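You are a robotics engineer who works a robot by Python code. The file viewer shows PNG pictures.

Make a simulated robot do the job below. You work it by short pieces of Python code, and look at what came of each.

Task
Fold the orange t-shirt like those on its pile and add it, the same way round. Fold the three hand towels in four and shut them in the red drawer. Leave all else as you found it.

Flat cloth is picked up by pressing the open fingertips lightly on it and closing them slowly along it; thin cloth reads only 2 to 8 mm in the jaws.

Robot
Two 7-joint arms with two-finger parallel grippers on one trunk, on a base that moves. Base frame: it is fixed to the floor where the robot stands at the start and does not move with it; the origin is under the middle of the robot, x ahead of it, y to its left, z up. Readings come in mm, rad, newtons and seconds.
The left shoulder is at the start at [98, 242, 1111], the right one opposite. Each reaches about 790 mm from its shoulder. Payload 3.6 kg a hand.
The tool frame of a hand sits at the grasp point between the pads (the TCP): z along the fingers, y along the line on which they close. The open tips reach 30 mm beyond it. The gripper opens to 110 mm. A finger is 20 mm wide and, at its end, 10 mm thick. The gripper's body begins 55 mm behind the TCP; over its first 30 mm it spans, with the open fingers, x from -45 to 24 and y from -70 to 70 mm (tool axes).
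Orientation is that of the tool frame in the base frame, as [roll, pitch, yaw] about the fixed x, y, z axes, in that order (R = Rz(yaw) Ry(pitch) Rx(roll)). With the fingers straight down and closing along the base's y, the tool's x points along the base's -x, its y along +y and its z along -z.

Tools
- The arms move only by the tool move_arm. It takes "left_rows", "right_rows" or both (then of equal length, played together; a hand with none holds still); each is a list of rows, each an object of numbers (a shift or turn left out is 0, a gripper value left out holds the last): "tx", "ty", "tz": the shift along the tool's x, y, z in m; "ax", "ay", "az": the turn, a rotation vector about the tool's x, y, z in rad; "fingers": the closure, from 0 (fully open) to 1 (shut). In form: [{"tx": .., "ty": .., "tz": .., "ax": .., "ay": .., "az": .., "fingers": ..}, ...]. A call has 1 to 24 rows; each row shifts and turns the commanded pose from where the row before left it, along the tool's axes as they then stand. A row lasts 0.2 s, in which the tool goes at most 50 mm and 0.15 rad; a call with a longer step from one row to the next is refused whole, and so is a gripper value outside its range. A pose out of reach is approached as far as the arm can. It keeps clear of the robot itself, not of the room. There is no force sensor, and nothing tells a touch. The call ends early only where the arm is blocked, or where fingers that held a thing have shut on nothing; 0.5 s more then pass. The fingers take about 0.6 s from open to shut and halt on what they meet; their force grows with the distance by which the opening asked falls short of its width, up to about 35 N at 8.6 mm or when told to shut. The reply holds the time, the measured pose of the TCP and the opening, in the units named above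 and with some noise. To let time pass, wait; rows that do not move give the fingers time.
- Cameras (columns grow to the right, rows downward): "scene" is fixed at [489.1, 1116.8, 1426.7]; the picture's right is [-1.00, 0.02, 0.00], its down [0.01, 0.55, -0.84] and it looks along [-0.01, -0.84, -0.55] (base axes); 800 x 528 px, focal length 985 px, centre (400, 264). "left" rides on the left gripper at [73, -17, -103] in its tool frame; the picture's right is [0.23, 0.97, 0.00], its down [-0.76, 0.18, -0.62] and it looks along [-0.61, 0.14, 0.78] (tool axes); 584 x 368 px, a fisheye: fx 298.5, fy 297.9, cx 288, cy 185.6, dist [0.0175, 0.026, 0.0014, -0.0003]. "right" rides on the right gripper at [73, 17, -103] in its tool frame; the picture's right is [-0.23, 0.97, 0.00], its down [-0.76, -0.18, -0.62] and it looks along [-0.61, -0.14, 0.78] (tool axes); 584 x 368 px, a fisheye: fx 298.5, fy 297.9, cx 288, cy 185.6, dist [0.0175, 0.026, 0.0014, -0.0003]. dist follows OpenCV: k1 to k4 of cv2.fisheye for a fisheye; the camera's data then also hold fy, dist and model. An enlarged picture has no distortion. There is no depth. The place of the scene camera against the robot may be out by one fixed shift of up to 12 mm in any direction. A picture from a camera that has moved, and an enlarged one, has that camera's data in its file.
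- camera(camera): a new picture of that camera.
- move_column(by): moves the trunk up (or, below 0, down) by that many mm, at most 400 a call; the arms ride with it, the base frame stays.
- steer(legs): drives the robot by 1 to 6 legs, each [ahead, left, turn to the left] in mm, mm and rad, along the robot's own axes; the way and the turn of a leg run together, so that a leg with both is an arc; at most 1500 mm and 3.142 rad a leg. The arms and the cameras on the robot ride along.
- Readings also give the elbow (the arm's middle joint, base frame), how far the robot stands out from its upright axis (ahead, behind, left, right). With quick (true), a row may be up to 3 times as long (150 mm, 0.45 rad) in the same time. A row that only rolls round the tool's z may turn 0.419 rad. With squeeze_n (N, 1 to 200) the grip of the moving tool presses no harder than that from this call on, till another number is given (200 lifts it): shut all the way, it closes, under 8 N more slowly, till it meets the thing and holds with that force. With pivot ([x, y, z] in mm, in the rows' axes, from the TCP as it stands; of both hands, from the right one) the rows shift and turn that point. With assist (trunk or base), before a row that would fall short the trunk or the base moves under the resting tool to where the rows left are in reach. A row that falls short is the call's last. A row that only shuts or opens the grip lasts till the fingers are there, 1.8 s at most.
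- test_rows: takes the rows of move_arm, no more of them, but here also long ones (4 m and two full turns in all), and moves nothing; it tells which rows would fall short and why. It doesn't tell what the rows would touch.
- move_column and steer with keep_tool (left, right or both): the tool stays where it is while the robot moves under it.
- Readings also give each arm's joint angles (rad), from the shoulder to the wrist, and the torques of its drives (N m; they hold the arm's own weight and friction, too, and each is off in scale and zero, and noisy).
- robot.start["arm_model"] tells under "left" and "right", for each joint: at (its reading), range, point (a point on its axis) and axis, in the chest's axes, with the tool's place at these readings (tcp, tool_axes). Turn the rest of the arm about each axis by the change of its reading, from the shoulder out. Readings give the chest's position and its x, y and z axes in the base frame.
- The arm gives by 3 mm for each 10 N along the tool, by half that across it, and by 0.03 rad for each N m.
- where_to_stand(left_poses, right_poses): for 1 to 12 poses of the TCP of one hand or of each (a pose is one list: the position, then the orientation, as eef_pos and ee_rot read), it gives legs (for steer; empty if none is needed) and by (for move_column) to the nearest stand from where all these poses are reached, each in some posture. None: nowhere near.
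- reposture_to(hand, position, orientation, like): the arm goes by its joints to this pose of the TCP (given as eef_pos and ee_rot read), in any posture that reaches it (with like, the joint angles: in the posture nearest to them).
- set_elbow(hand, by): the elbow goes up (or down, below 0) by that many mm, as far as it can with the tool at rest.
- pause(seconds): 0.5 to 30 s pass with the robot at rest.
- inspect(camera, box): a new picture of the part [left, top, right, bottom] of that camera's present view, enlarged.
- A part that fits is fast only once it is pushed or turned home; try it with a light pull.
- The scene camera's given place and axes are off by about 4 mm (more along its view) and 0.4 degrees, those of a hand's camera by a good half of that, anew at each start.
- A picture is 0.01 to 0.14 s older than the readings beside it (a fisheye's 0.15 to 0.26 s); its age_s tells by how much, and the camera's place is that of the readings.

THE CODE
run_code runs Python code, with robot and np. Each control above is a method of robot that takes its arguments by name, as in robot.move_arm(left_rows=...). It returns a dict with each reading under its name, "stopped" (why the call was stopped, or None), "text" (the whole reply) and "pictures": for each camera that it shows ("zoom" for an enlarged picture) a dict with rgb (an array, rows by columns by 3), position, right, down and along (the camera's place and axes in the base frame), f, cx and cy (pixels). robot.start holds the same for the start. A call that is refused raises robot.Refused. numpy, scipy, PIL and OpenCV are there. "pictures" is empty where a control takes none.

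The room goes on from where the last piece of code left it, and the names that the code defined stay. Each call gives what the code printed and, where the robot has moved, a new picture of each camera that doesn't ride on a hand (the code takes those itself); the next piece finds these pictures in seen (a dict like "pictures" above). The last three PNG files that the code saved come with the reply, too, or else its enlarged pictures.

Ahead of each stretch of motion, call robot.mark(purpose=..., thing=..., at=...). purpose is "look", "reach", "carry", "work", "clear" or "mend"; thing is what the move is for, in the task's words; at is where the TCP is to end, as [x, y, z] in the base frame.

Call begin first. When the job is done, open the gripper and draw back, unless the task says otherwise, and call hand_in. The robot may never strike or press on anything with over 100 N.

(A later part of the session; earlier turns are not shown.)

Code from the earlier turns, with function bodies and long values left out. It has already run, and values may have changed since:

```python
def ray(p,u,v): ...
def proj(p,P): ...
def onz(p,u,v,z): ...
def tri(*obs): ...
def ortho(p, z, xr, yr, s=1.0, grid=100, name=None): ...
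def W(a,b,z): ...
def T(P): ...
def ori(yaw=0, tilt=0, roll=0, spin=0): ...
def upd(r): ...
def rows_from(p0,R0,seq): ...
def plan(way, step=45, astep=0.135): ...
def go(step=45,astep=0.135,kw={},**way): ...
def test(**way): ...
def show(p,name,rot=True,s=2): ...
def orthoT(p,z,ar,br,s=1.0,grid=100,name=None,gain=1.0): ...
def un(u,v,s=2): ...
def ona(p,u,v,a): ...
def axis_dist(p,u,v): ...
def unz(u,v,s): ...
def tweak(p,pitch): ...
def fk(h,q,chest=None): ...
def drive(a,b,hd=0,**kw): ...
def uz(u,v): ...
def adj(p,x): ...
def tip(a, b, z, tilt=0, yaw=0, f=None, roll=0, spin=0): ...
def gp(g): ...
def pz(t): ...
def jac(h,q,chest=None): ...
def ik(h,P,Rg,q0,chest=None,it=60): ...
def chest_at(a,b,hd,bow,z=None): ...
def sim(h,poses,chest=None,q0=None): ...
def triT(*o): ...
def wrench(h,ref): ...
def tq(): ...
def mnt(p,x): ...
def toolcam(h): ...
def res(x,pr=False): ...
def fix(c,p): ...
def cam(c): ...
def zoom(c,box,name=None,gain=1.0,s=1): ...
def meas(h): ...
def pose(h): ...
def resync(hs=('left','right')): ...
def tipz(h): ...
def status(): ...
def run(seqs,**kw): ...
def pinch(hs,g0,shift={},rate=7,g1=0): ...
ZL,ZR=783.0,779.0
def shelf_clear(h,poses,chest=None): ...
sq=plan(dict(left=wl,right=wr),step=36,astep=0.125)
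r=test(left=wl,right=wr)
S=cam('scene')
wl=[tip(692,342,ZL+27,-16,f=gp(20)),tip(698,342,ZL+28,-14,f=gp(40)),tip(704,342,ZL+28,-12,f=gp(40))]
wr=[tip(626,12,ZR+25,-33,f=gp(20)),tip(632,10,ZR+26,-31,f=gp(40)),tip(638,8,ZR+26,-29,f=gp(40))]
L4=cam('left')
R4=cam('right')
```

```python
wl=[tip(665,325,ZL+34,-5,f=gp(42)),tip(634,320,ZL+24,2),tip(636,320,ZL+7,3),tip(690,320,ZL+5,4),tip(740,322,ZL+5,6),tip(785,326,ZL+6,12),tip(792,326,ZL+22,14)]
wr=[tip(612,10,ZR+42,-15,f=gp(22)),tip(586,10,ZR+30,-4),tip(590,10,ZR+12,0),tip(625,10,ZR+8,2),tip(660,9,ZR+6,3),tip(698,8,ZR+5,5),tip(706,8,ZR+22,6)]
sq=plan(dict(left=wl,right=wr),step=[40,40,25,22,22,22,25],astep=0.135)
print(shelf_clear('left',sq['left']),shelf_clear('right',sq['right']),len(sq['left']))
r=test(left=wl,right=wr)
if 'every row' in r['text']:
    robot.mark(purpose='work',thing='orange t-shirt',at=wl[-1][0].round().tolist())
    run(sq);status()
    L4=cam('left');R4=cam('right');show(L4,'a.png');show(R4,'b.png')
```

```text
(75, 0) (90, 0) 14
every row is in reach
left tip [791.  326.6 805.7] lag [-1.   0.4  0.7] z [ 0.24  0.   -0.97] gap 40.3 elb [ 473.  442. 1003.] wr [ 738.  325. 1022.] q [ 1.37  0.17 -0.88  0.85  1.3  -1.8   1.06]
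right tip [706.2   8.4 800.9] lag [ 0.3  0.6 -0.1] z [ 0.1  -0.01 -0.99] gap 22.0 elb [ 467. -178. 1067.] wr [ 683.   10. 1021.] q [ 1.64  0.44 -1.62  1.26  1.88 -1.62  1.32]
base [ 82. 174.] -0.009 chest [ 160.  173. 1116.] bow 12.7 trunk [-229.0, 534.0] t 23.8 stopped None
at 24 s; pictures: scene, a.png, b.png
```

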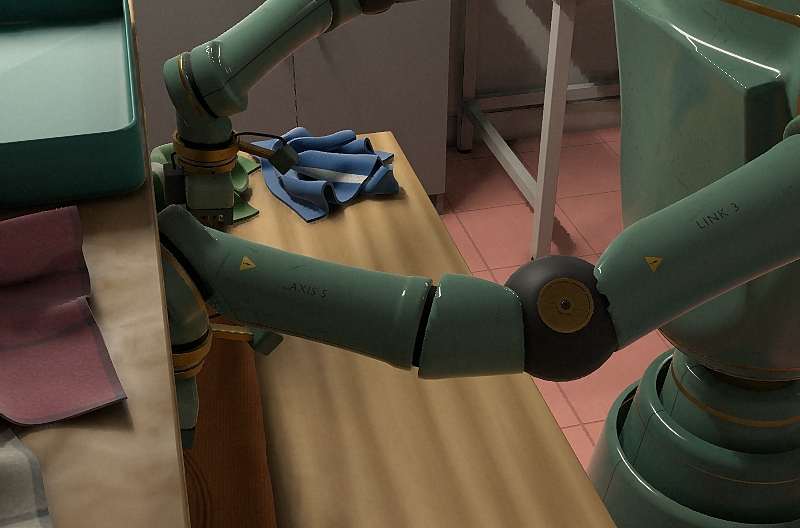

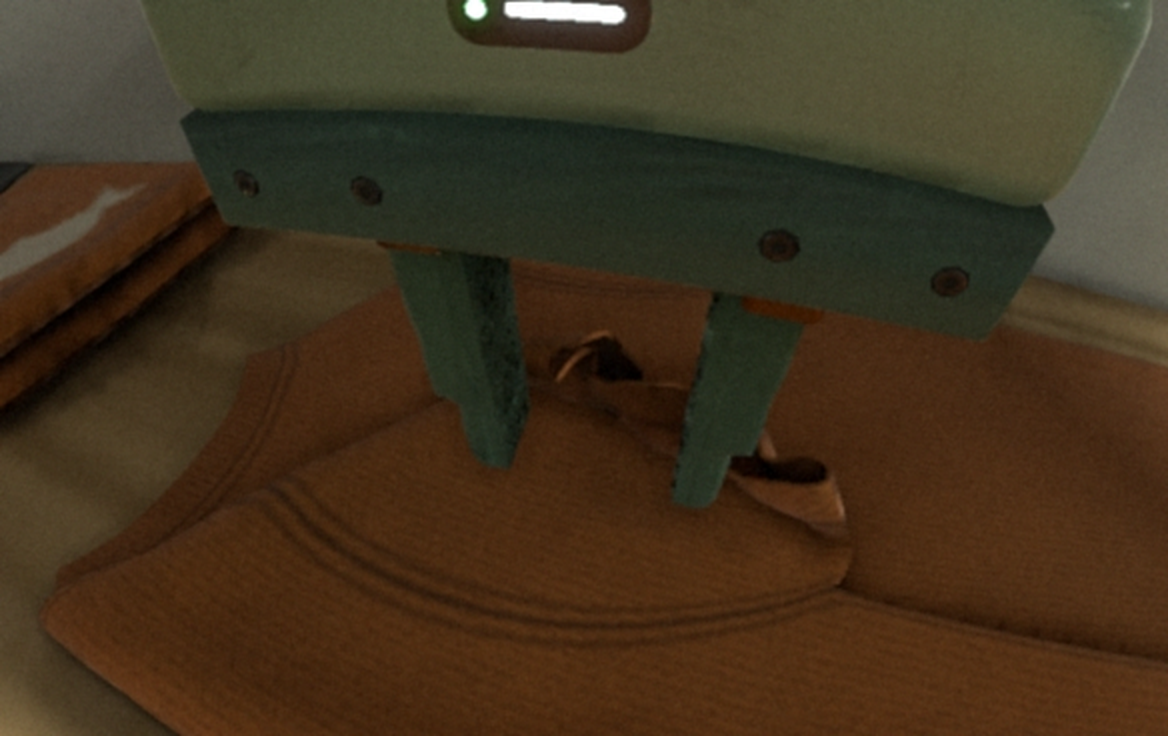

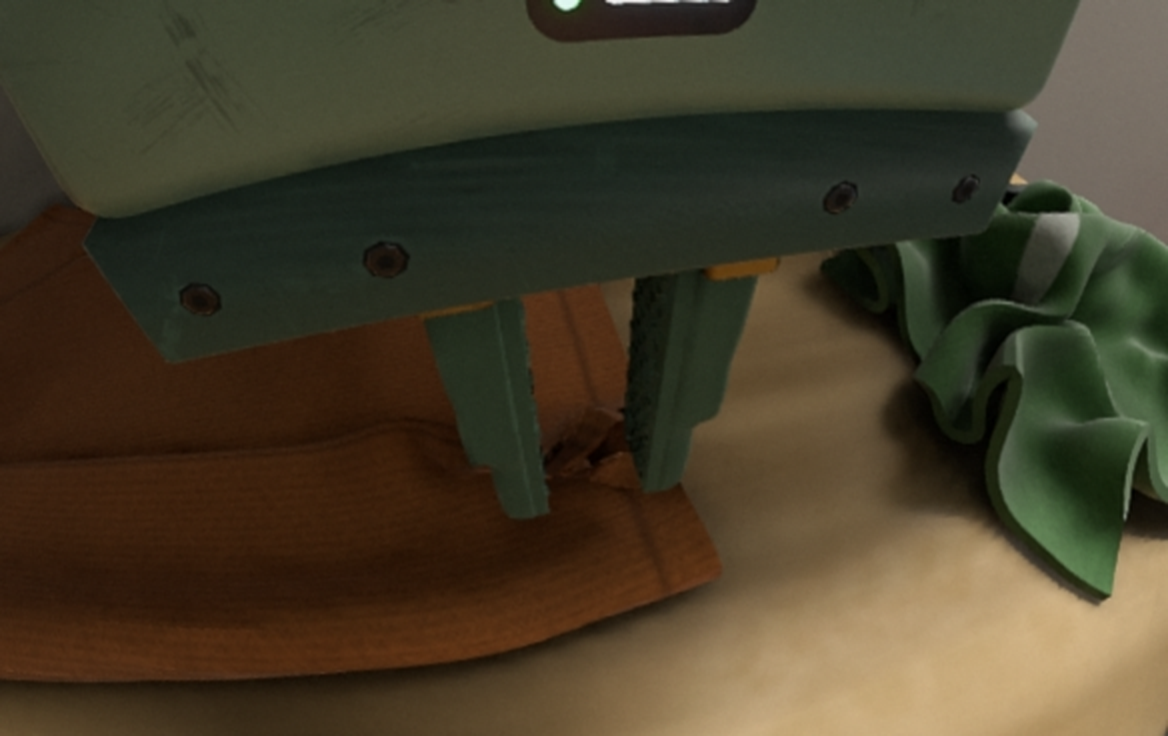

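```python
S=cam('scene')
for uv in [(252,350),(263,430),(274,526)]: print('S',T(onz(S,*uv,781)).round(0))
for uv in [(721,574),(450,660),(200,678),(20,678),(600,410),(380,425),(100,458)]: print('R',T(onz(R4,*un(*uv),781)).round(0))
for uv in [(40,620),(180,733),(250,355),(600,335),(830,460),(840,587),(1160,660)]: print('L',T(onz(L4,*un(*uv),786)).round(0))
zoom('right',[200,60,420,220],'a.png',gain=1.6,s=1.8);zoom('left',[140,40,380,240],'b.png',gain=1.8,s=1.8)
```

```text
S [675. 150. 781.]
S [681. 273. 781.]
S [688. 392. 781.]
R [678. -20. 781.]
R [671.  52. 781.]
R [673. 122. 781.]
R [675. 191. 781.]
R [741.  -3. 781.]
R [751.  68. 781.]
R [758. 183. 781.]
L [697. 465. 786.]
L [692. 402. 786.]
L [823. 474. 786.]
L [874. 342. 786.]
L [827. 255. 786.]
L [778. 255. 786.]
L [761. 145. 786.]
at 24 s; pictures: a.png, b.png
```

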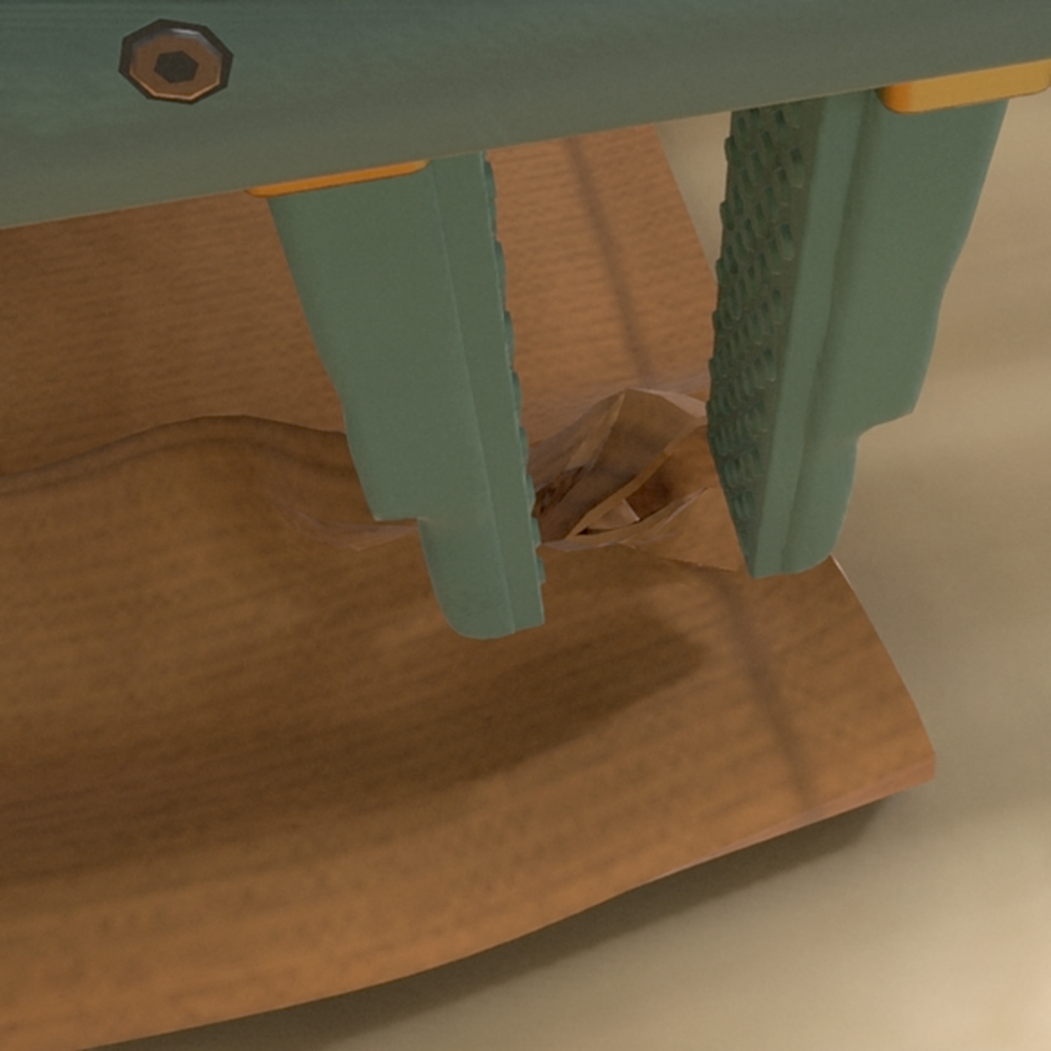

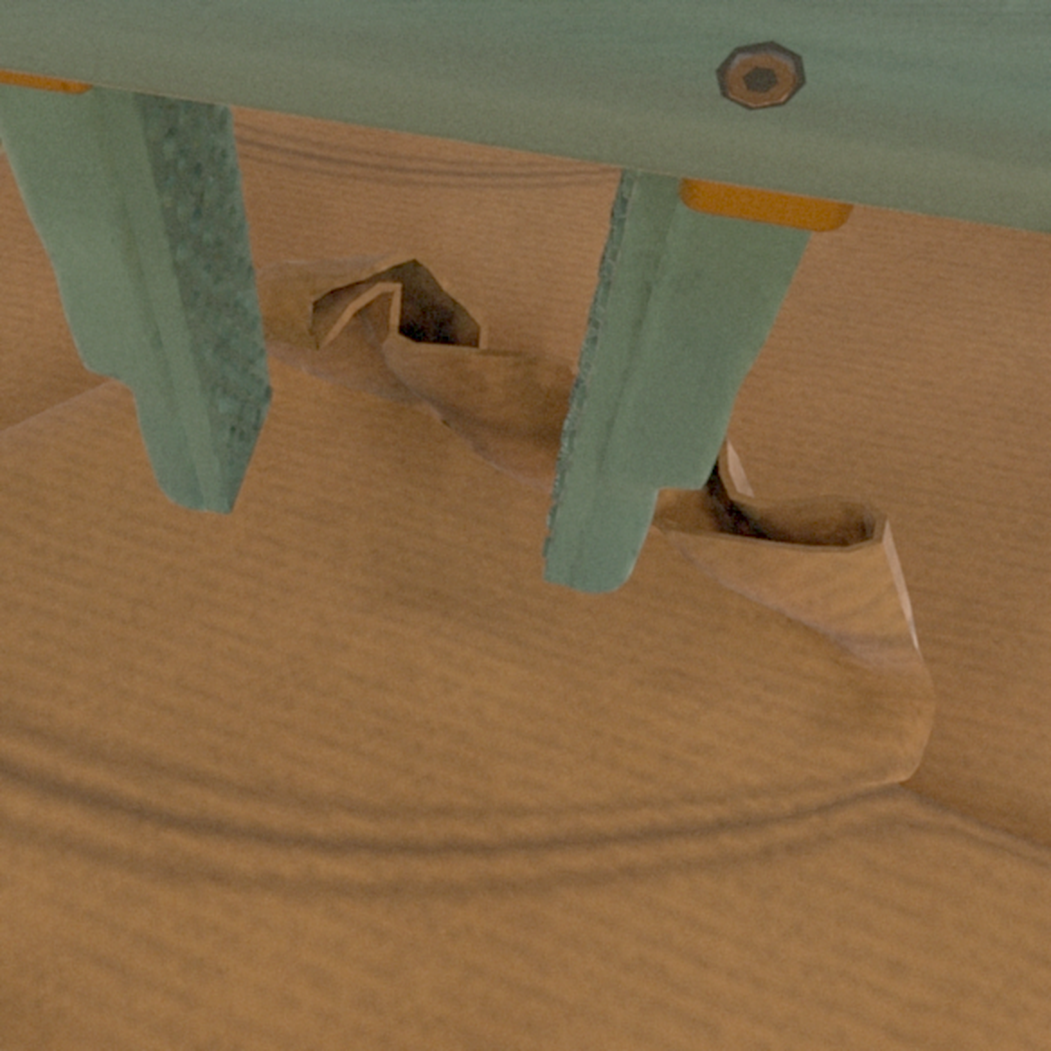

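```python
for uv in [(545,385),(680,455),(730,475),(840,545)]: print('L root',T(onz(L4,*un(*uv),788)).round(0))
for uv in [(470,478),(590,482),(650,490)]: print('R root',T(onz(R4,*un(*uv),784)).round(0))
wl=[tip(770,326,ZL+36,8,yaw=-25,f=gp(25)),tip(755,330,ZL+25,0,yaw=-85,f=gp(14)),tip(756,334,ZL+10,0,yaw=-108),tip(756,334,ZL-1,0,yaw=-108)]
wr=[tip(698,8,ZR+38,3,yaw=20,f=gp(18)),tip(692,6,ZR+28,0,yaw=72,f=gp(14)),tip(692,4,ZR+10,0,yaw=90),tip(692,4,ZR-1,0,yaw=90)]
sq=plan(dict(left=wl,right=wr),step=[40,40,25,8],astep=0.14)
print(shelf_clear('left',sq['left']),shelf_clear('right',sq['right']),len(sq['left']))
r=test(left=wl+[tip(510,334,ZL-1,0,yaw=-108)],right=wr+[tip(464,4,ZR-1,0,yaw=90)])
```

```text
L root [836. 354. 788.]
L root [815. 304. 788.]
L root [811. 288. 788.]
L root [791. 255. 788.]
R root [722.  40. 784.]
R root [713.   7. 784.]
R root [706.  -9. 784.]
(62, 0) (89, 0) 17
every row is in reach
at 24 s; pictures: scene
```

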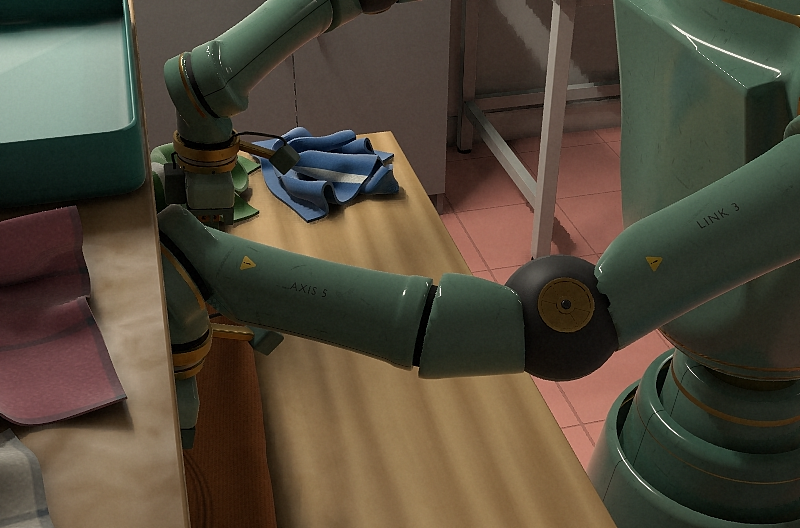

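```python
wl=[tip(768,326,ZL+26,8,yaw=-20,f=gp(25)),tip(750,330,ZL+20,0,yaw=-85,f=gp(14)),tip(756,334,ZL+10,0,yaw=-108),tip(756,334,ZL-1,0,yaw=-108)]
sq=plan(dict(left=wl,right=wr),step=[40,40,25,8],astep=0.14)
print(shelf_clear('left',sq['left']))
robot.mark(purpose='mend',thing='orange t-shirt',at=wl[-1][0].round().tolist())
run(sq);status()
L4=cam('left');R4=cam('right');show(L4,'a.png');show(R4,'b.png')
```

```text
(73, 0)
left tip [755.2 334.  787.7] lag [-1.  -0.1  5.7] z [ 0.  0. -1.] gap 14.0 elb [ 478.  421. 1016.] wr [ 754.  333. 1008.] q [ 1.42  0.1  -0.87  0.62  1.46 -1.96 -0.87]
right tip [691.7   4.2 782.8] lag [-0.4  0.2  4.8] z [ 0. -0. -1.] gap 14.0 elb [ 462. -170. 1031.] wr [ 691.    3. 1004.] q [ 1.5   0.41 -1.42  1.18  1.88 -1.81 -0.25]
base [ 82. 174.] -0.009 chest [ 159.  173. 1116.] bow 12.5 trunk [-229.0, 534.0] t 28.0 stopped None
at 28 s; pictures: scene, a.png, b.png
```

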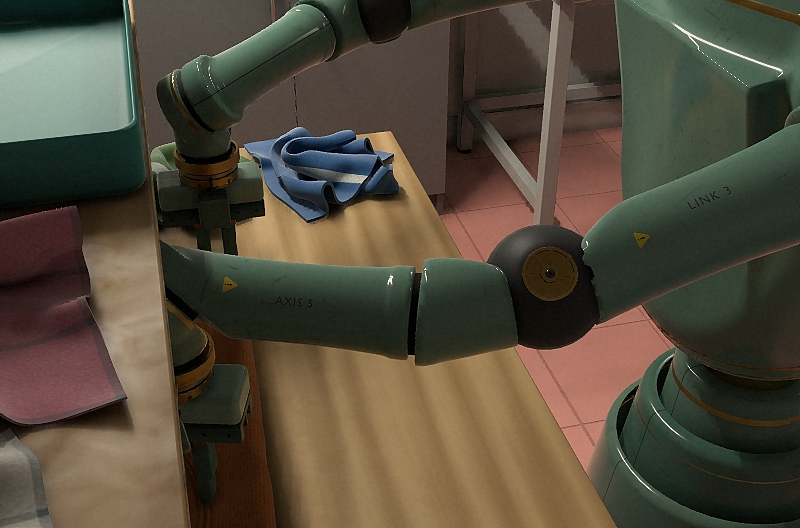

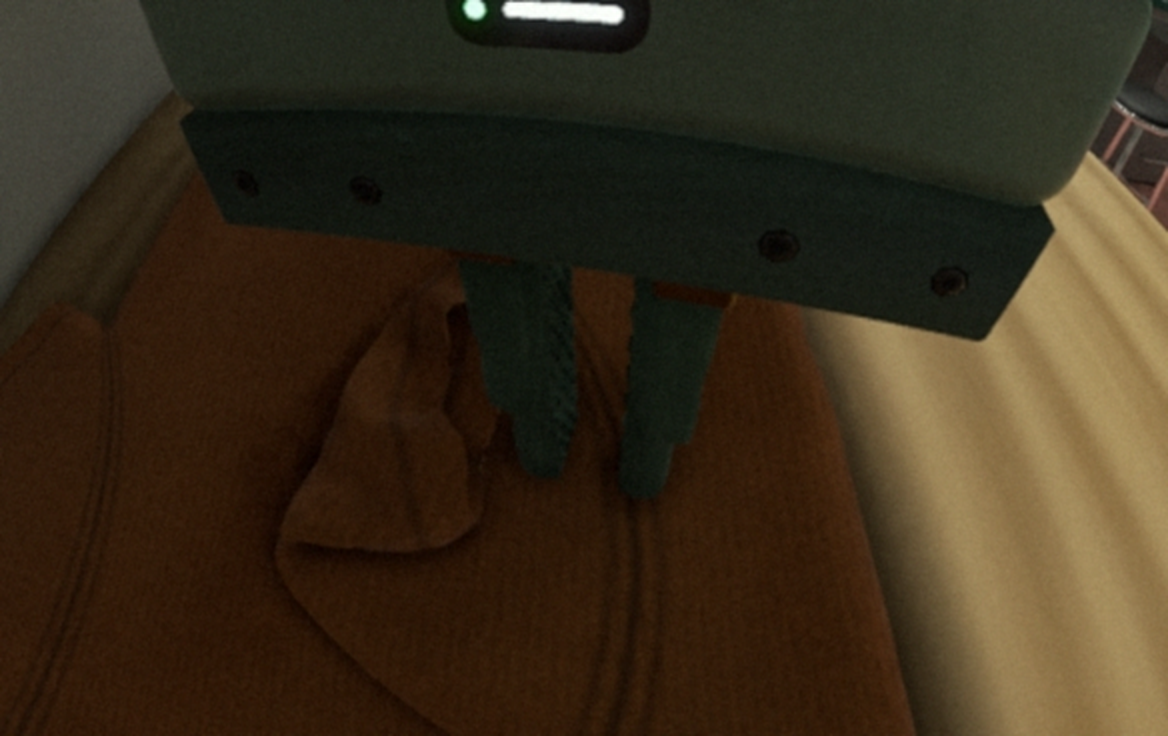

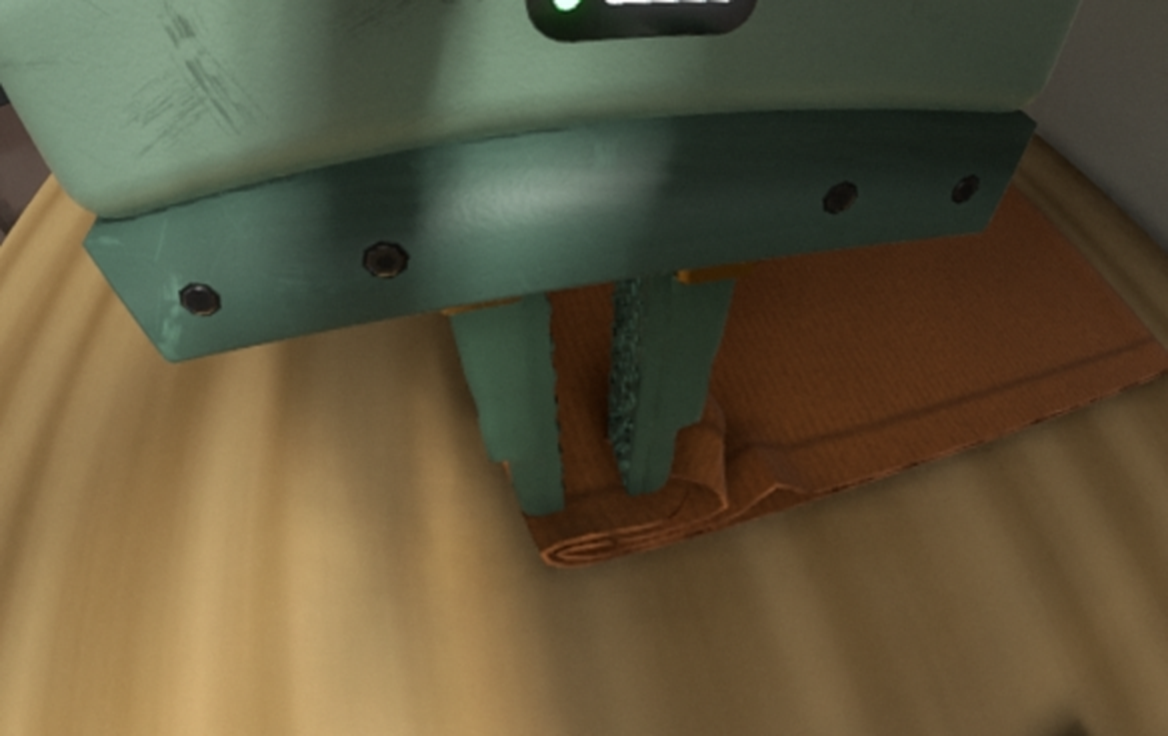

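```python
zoom('right',[170,70,340,200],'a.png',gain=1.7,s=1.8);zoom('left',[270,50,470,250],'b.png',gain=2.0,s=1.8)
```

```text
at 28 s; pictures: a.png, b.png
```

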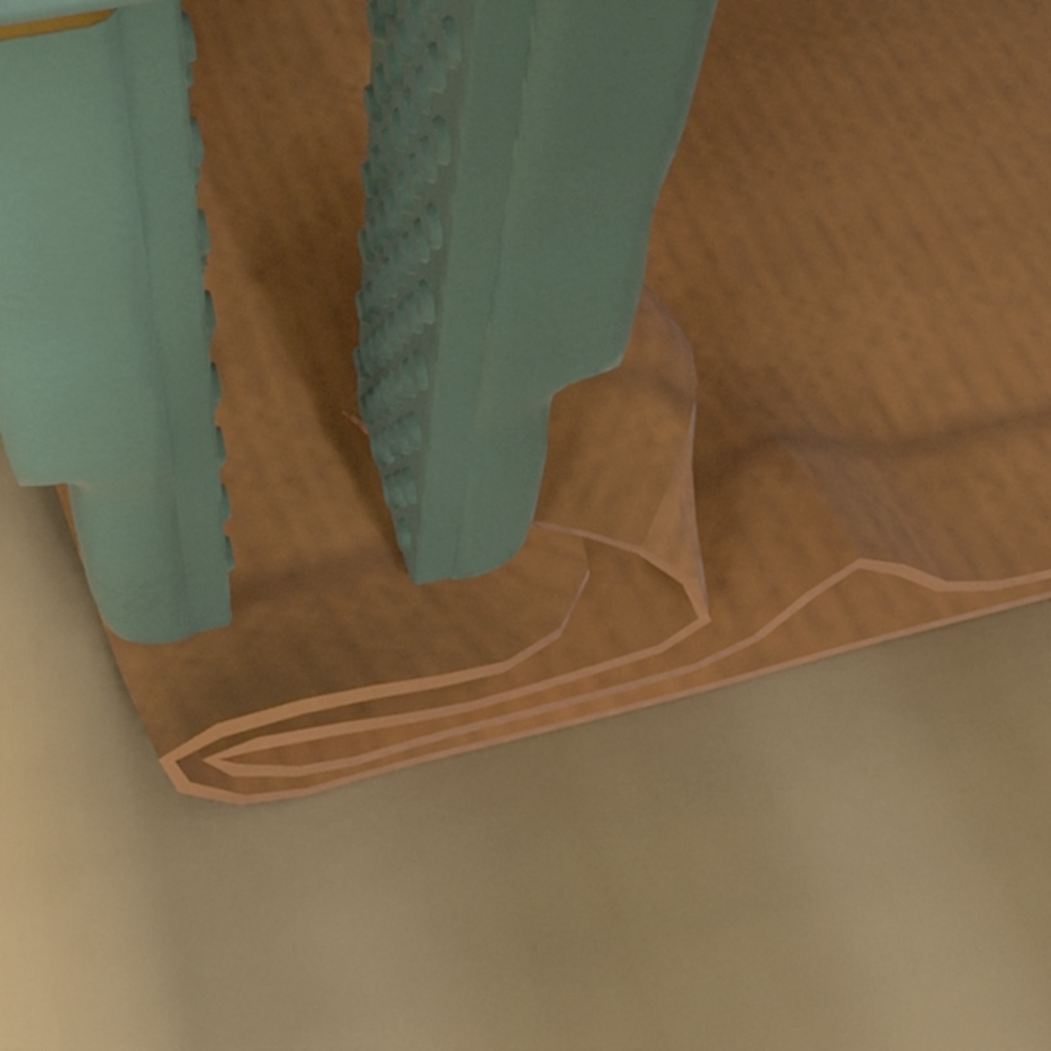

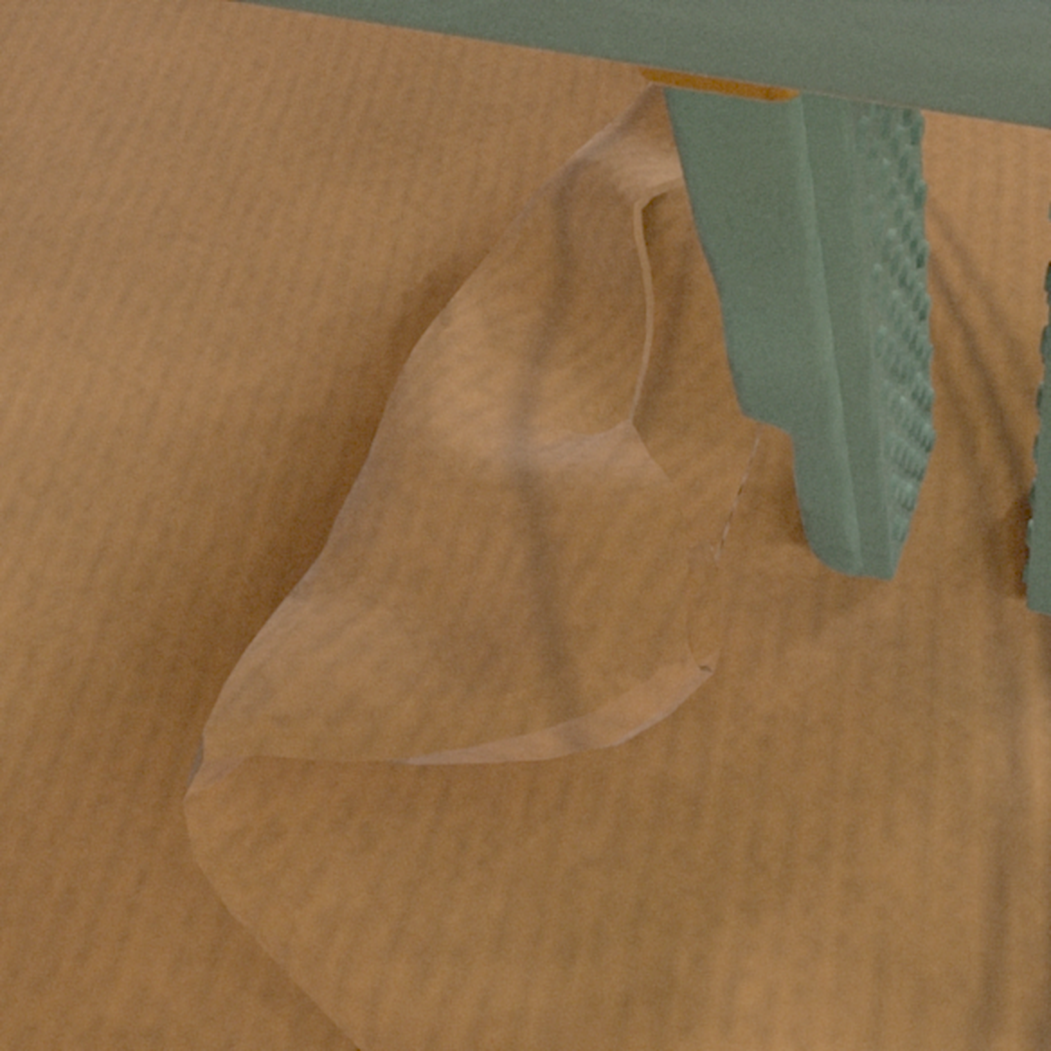

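```python
wl=[tip(748,334,ZL+1.5,0,yaw=-108),tip(513,334,ZL+1.5,0,yaw=-108)]
wr=[tip(684,4,ZR+1,0,yaw=90),tip(464,4,ZR+1,0,yaw=90)]
robot.mark(purpose='mend',thing='orange t-shirt',at=wl[-1][0].round().tolist())
go(left=wl,right=wr,step=[10,24]);status()
L4=cam('left');R4=cam('right');show(L4,'a.png');show(R4,'b.png')
```

```text
left tip [512.1 333.4 785.8] lag [-1.1 -0.5  1.3] z [ 0. -0. -1.] gap 14.0 elb [385. 589. 949.] wr [ 511.  334. 1006.] q [ 1.06  0.68 -1.07  2.07  1.9  -2.28  0.14]
right tip [465.1   4.5 783.2] lag [0.9 0.6 3.2] z [ 0.01 -0.   -1.  ] gap 14.2 elb [ 400. -276. 1036.] wr [ 463.    4. 1004.] q [ 1.47  0.81 -1.62  2.24  1.78 -1.8   0.44]
base [ 82. 174.] -0.009 chest [ 159.  173. 1116.] bow 12.6 trunk [-229.0, 534.0] t 30.5 stopped None
at 31 s; pictures: scene, a.png, b.png
```

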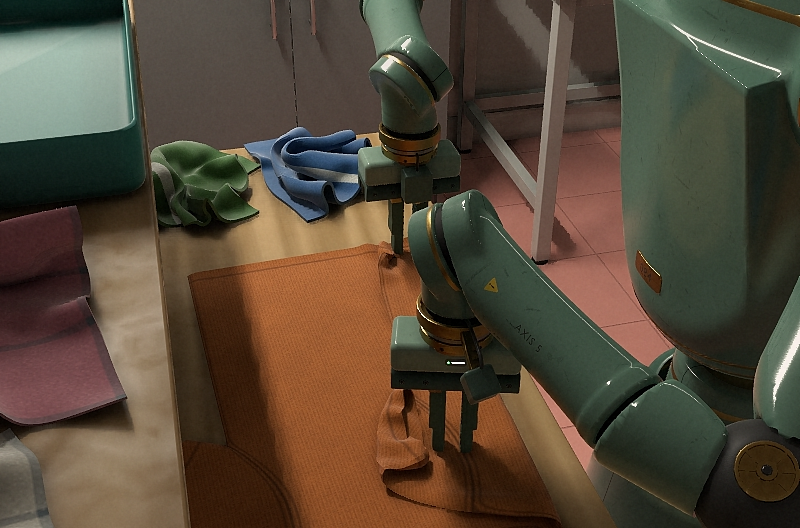

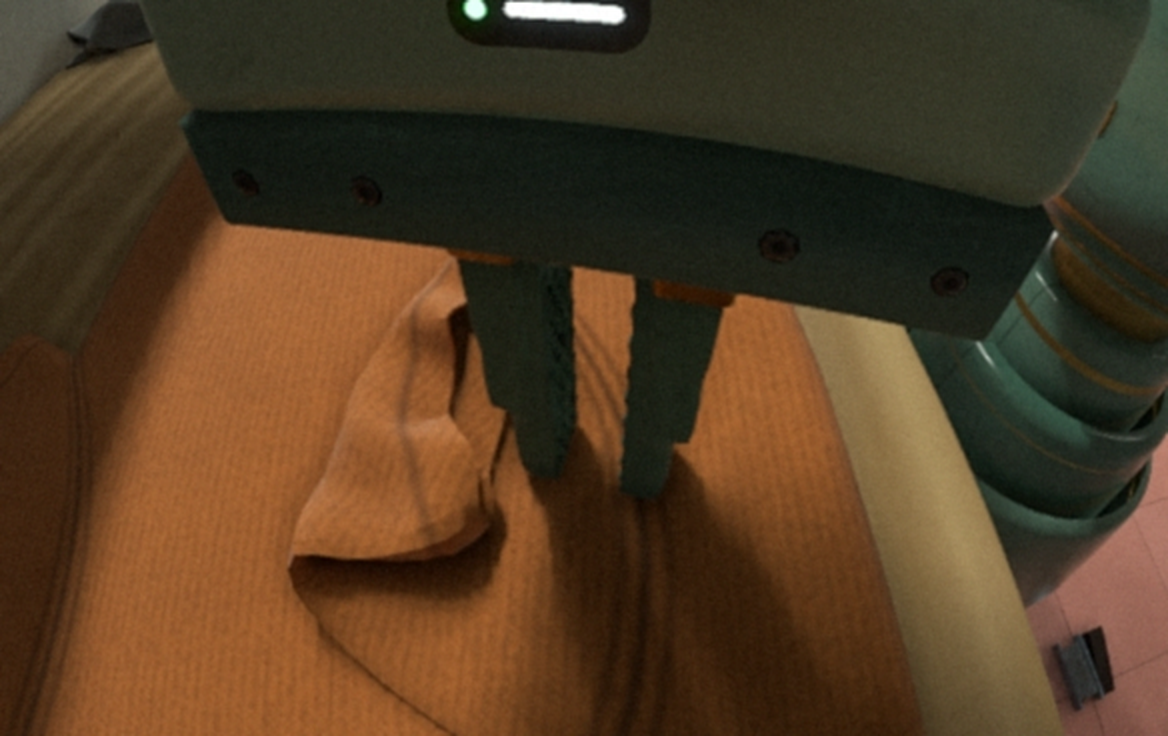

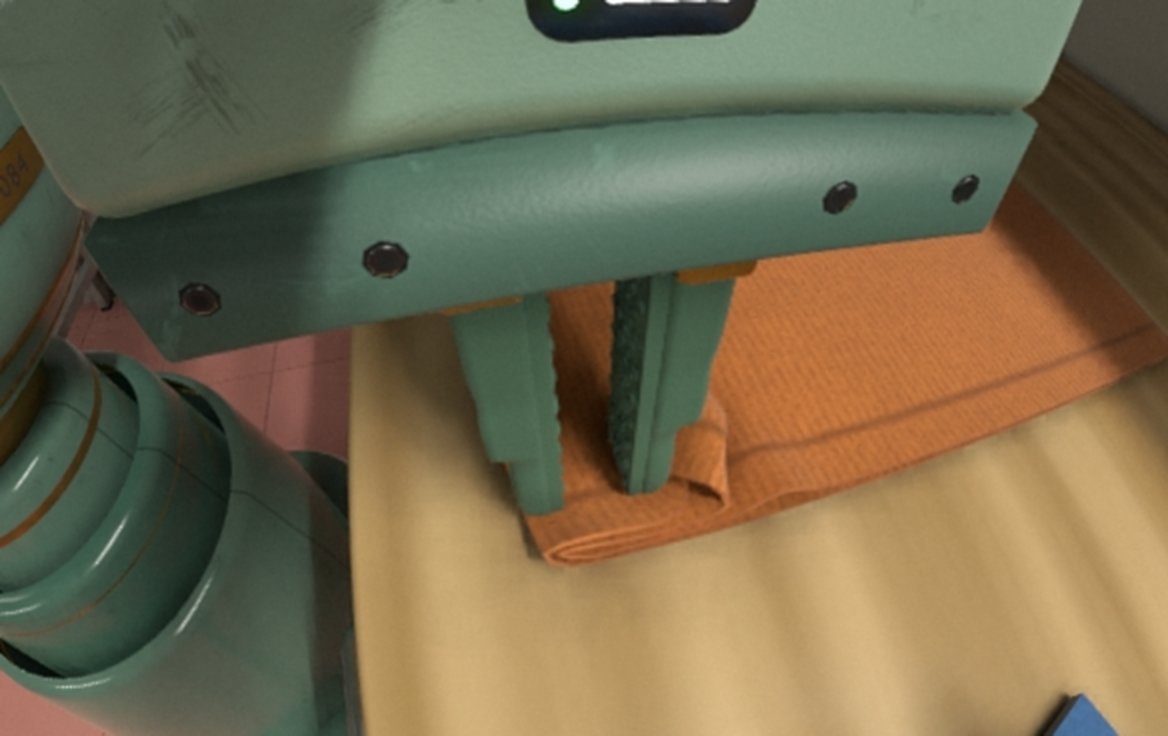

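```python
def spread(spec,n,dz={}):
    seqs={}
    for h,(g0,g1,d) in spec.items():
        p,R=pose(h);d=W(*d)
        seqs[h]=[(p+d*(g1-g0)/2*j/n+np.array([0,0,dz.get(h,0)]),R,gp(g0+(g1-g0)*j/n)) for j in range(1,n+1)]
    return run(seqs)
robot.mark(purpose='mend',thing='orange t-shirt',at=W(558,320,815).round().tolist())
spread({'left':(14,110,(0.951,-0.309,0)),'right':(14,86,(1,0,0))},11,dz={'right':0.8,'left':-0.5});status()
L4=cam('left');R4=cam('right');show(L4,'a.png');show(R4,'b.png')
```

```text
left tip [557.9 318.8 785.8] lag [-0.9 -0.4  1.8] z [ 0. -0. -1.] gap 109.6 elb [407. 560. 951.] wr [ 556.  319. 1006.] q [ 1.12  0.57 -1.06  1.88  1.89 -2.28  0.04]
right tip [500.1   4.5 783.2] lag [-0.1  0.5  2.4] z [ 0.01 -0.   -1.  ] gap 86.0 elb [ 407. -268. 1037.] wr [ 498.    4. 1004.] q [ 1.48  0.78 -1.59  2.11  1.81 -1.79  0.33]
base [ 82. 174.] -0.009 chest [ 159.  173. 1116.] bow 12.6 trunk [-229.0, 534.0] t 33.3 stopped None
at 33 s; pictures: scene, a.png, b.png
```

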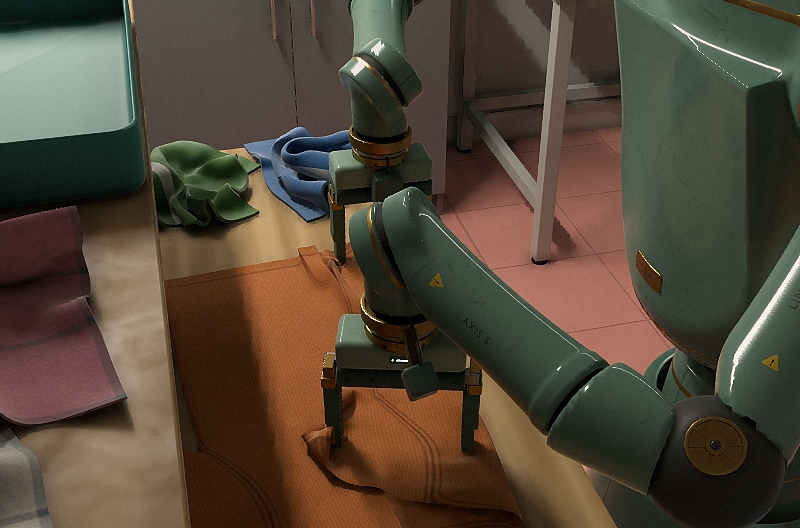

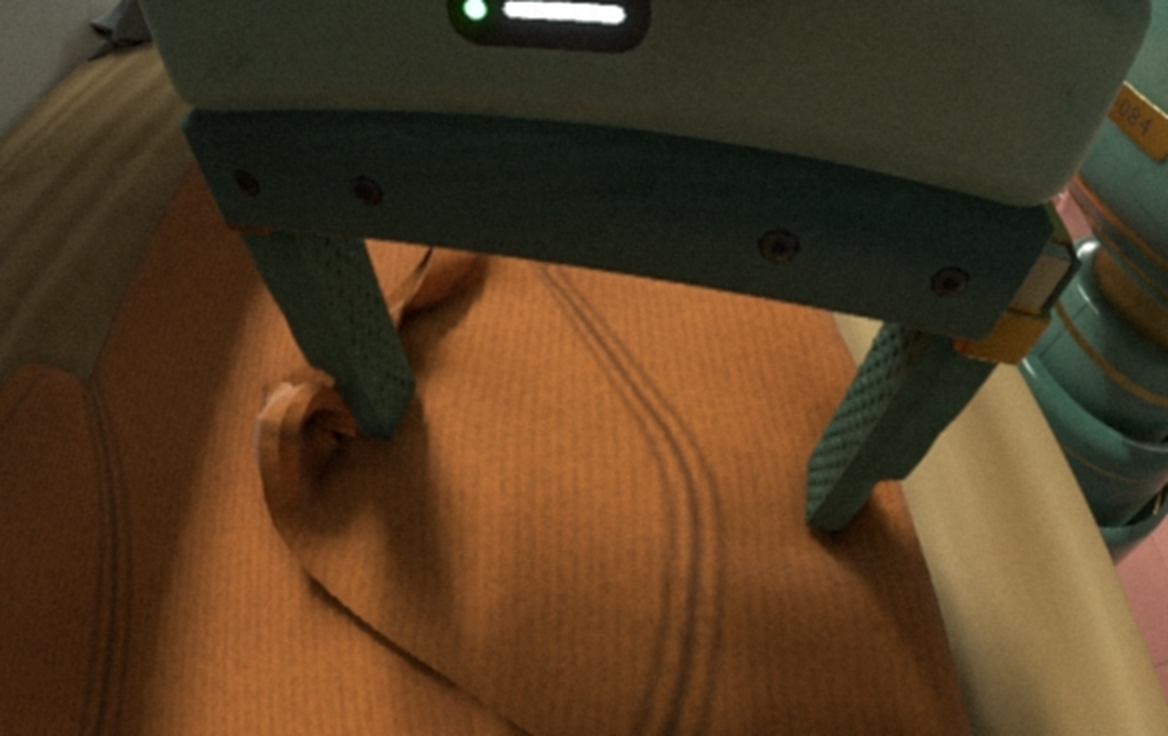

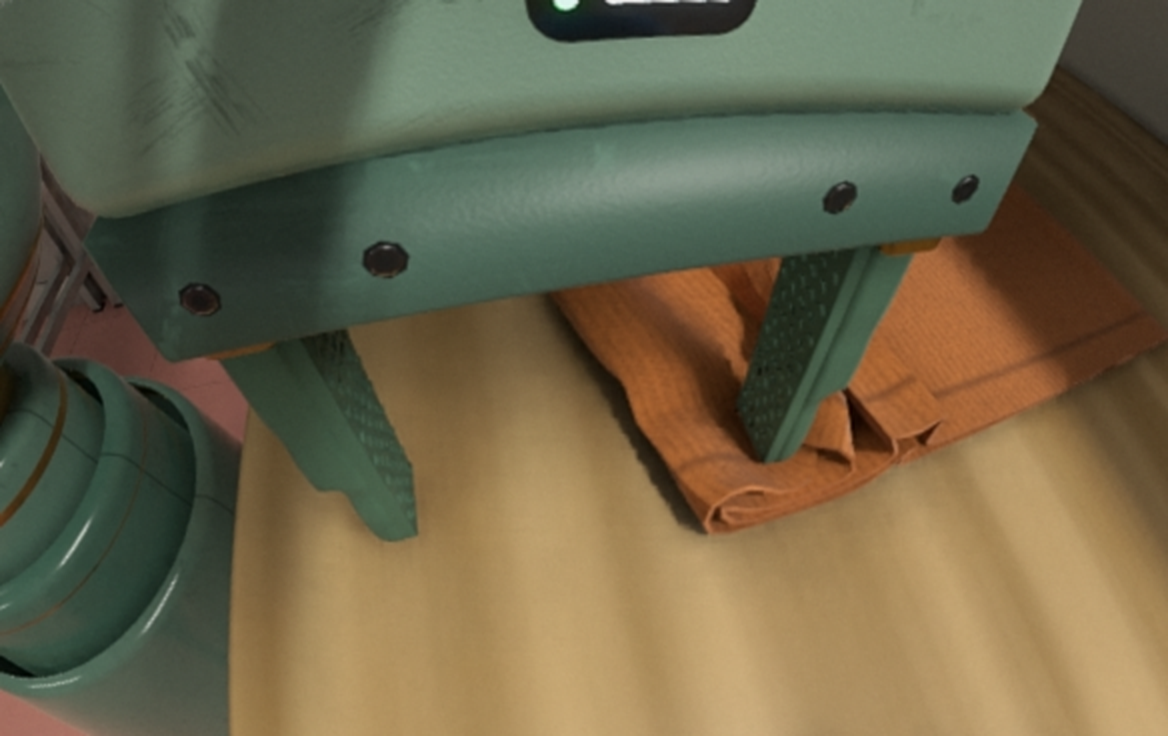

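```python
zoom('right',[90,80,270,240],'a.png',gain=1.4,s=1.8);zoom('left',[320,70,490,250],'b.png',gain=1.5,s=1.8)
S=cam('scene');orthoT(S,781,(380,800),(-120,480),1.8,name='c.png',gain=1.4,grid=50)
```

```text
at 33 s; pictures: a.png, b.png, c.png
```

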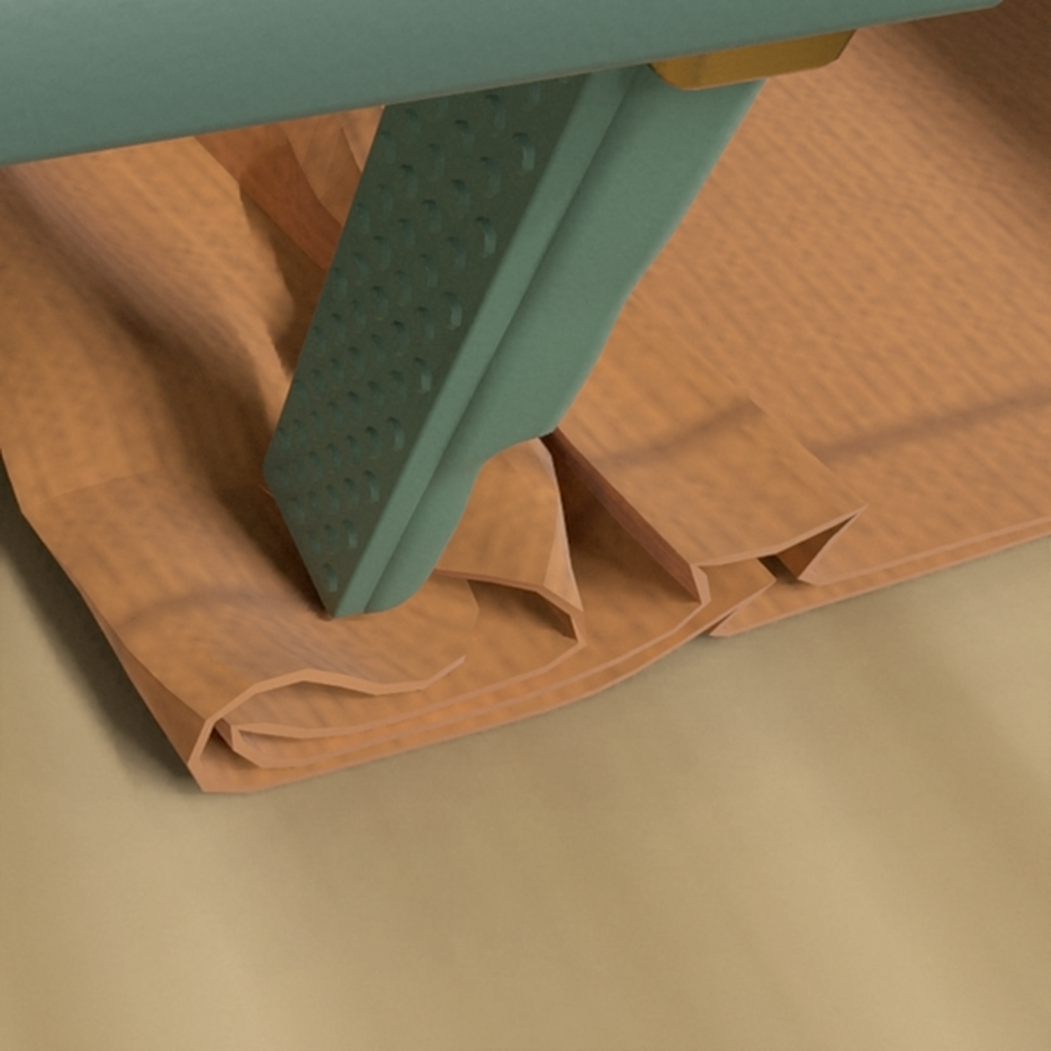

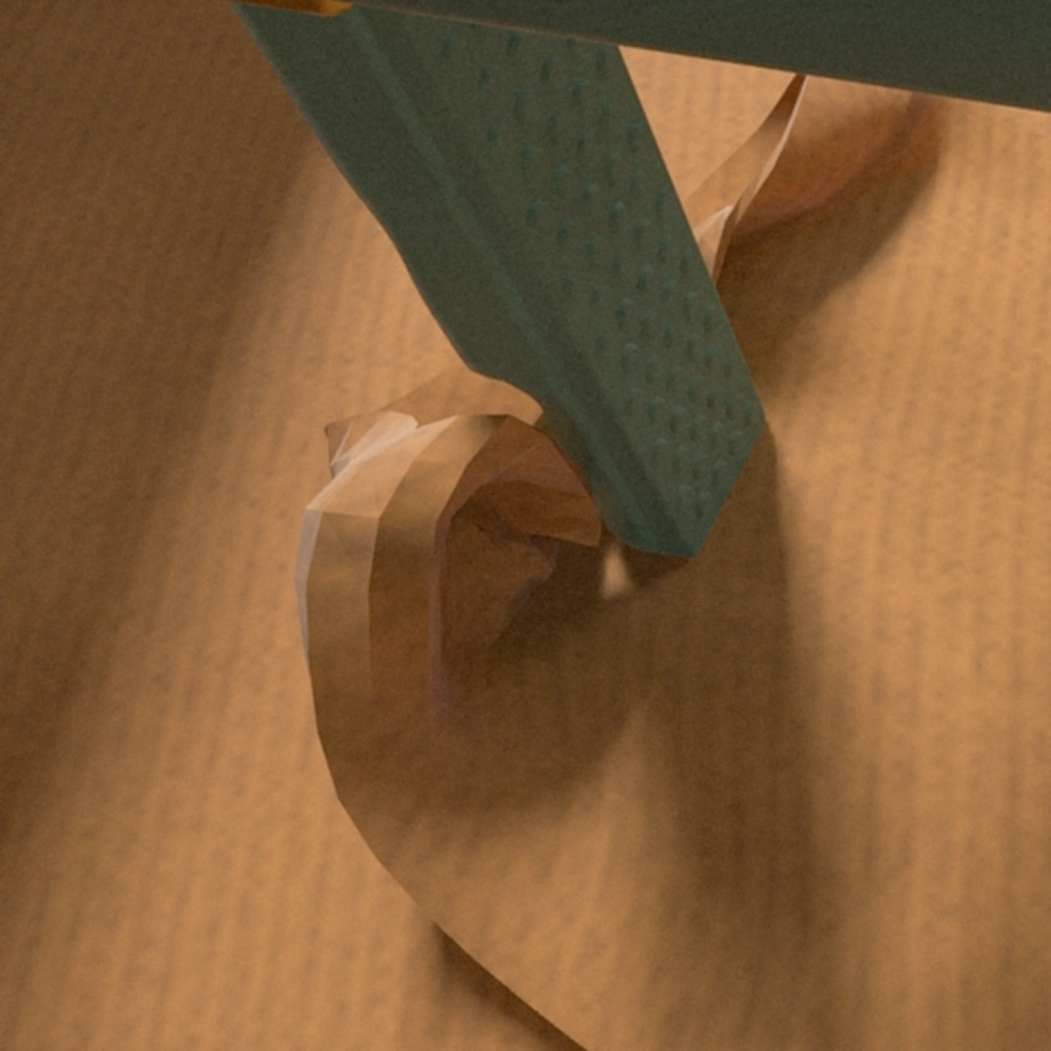

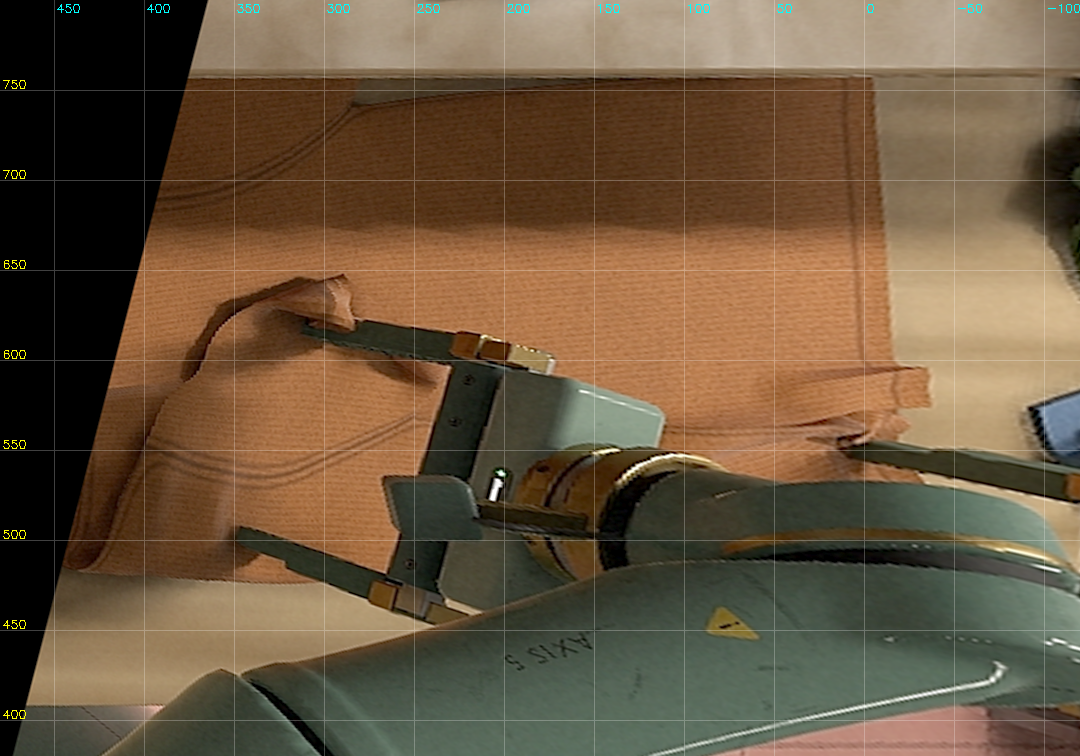

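```python
def sh(h,da=0,db=0,dz=0,f=None):
    p,R=pose(h);return (p+W(da,db,dz),R,f)
wl=[sh('left',-42,0,0)];wr=[sh('right',-84,-2,0)]
robot.mark(purpose='mend',thing='orange t-shirt',at=wr[-1][0].round().tolist())
go(left=wl,right=wr,step=14);status()
L4=cam('left');R4=cam('right');show(L4,'a.png');show(R4,'b.png')
S=cam('scene');orthoT(S,781,(380,800),(-120,480),1.8,name='c.png',gain=1.4,grid=50)
```

```text
left tip [516.9 318.4 785.8] lag [ 0.1 -0.8  1.8] z [ 0. -0. -1.] gap 109.8 elb [395. 575. 949.] wr [ 515.  318. 1006.] q [ 1.09  0.63 -1.1   2.04  1.9  -2.29  0.17]
right tip [417.3   2.4 783. ] lag [1.  0.4 2.2] z [ 0.01 -0.   -1.  ] gap 86.4 elb [ 391. -284. 1034.] wr [ 414.    2. 1003.] q [ 1.46  0.84 -1.67  2.41  1.72 -1.82  0.58]
base [ 82. 174.] -0.009 chest [ 160.  173. 1116.] bow 12.6 trunk [-229.0, 534.0] t 35.1 stopped None
at 35 s; pictures: scene, a.png, b.png, c.png
```

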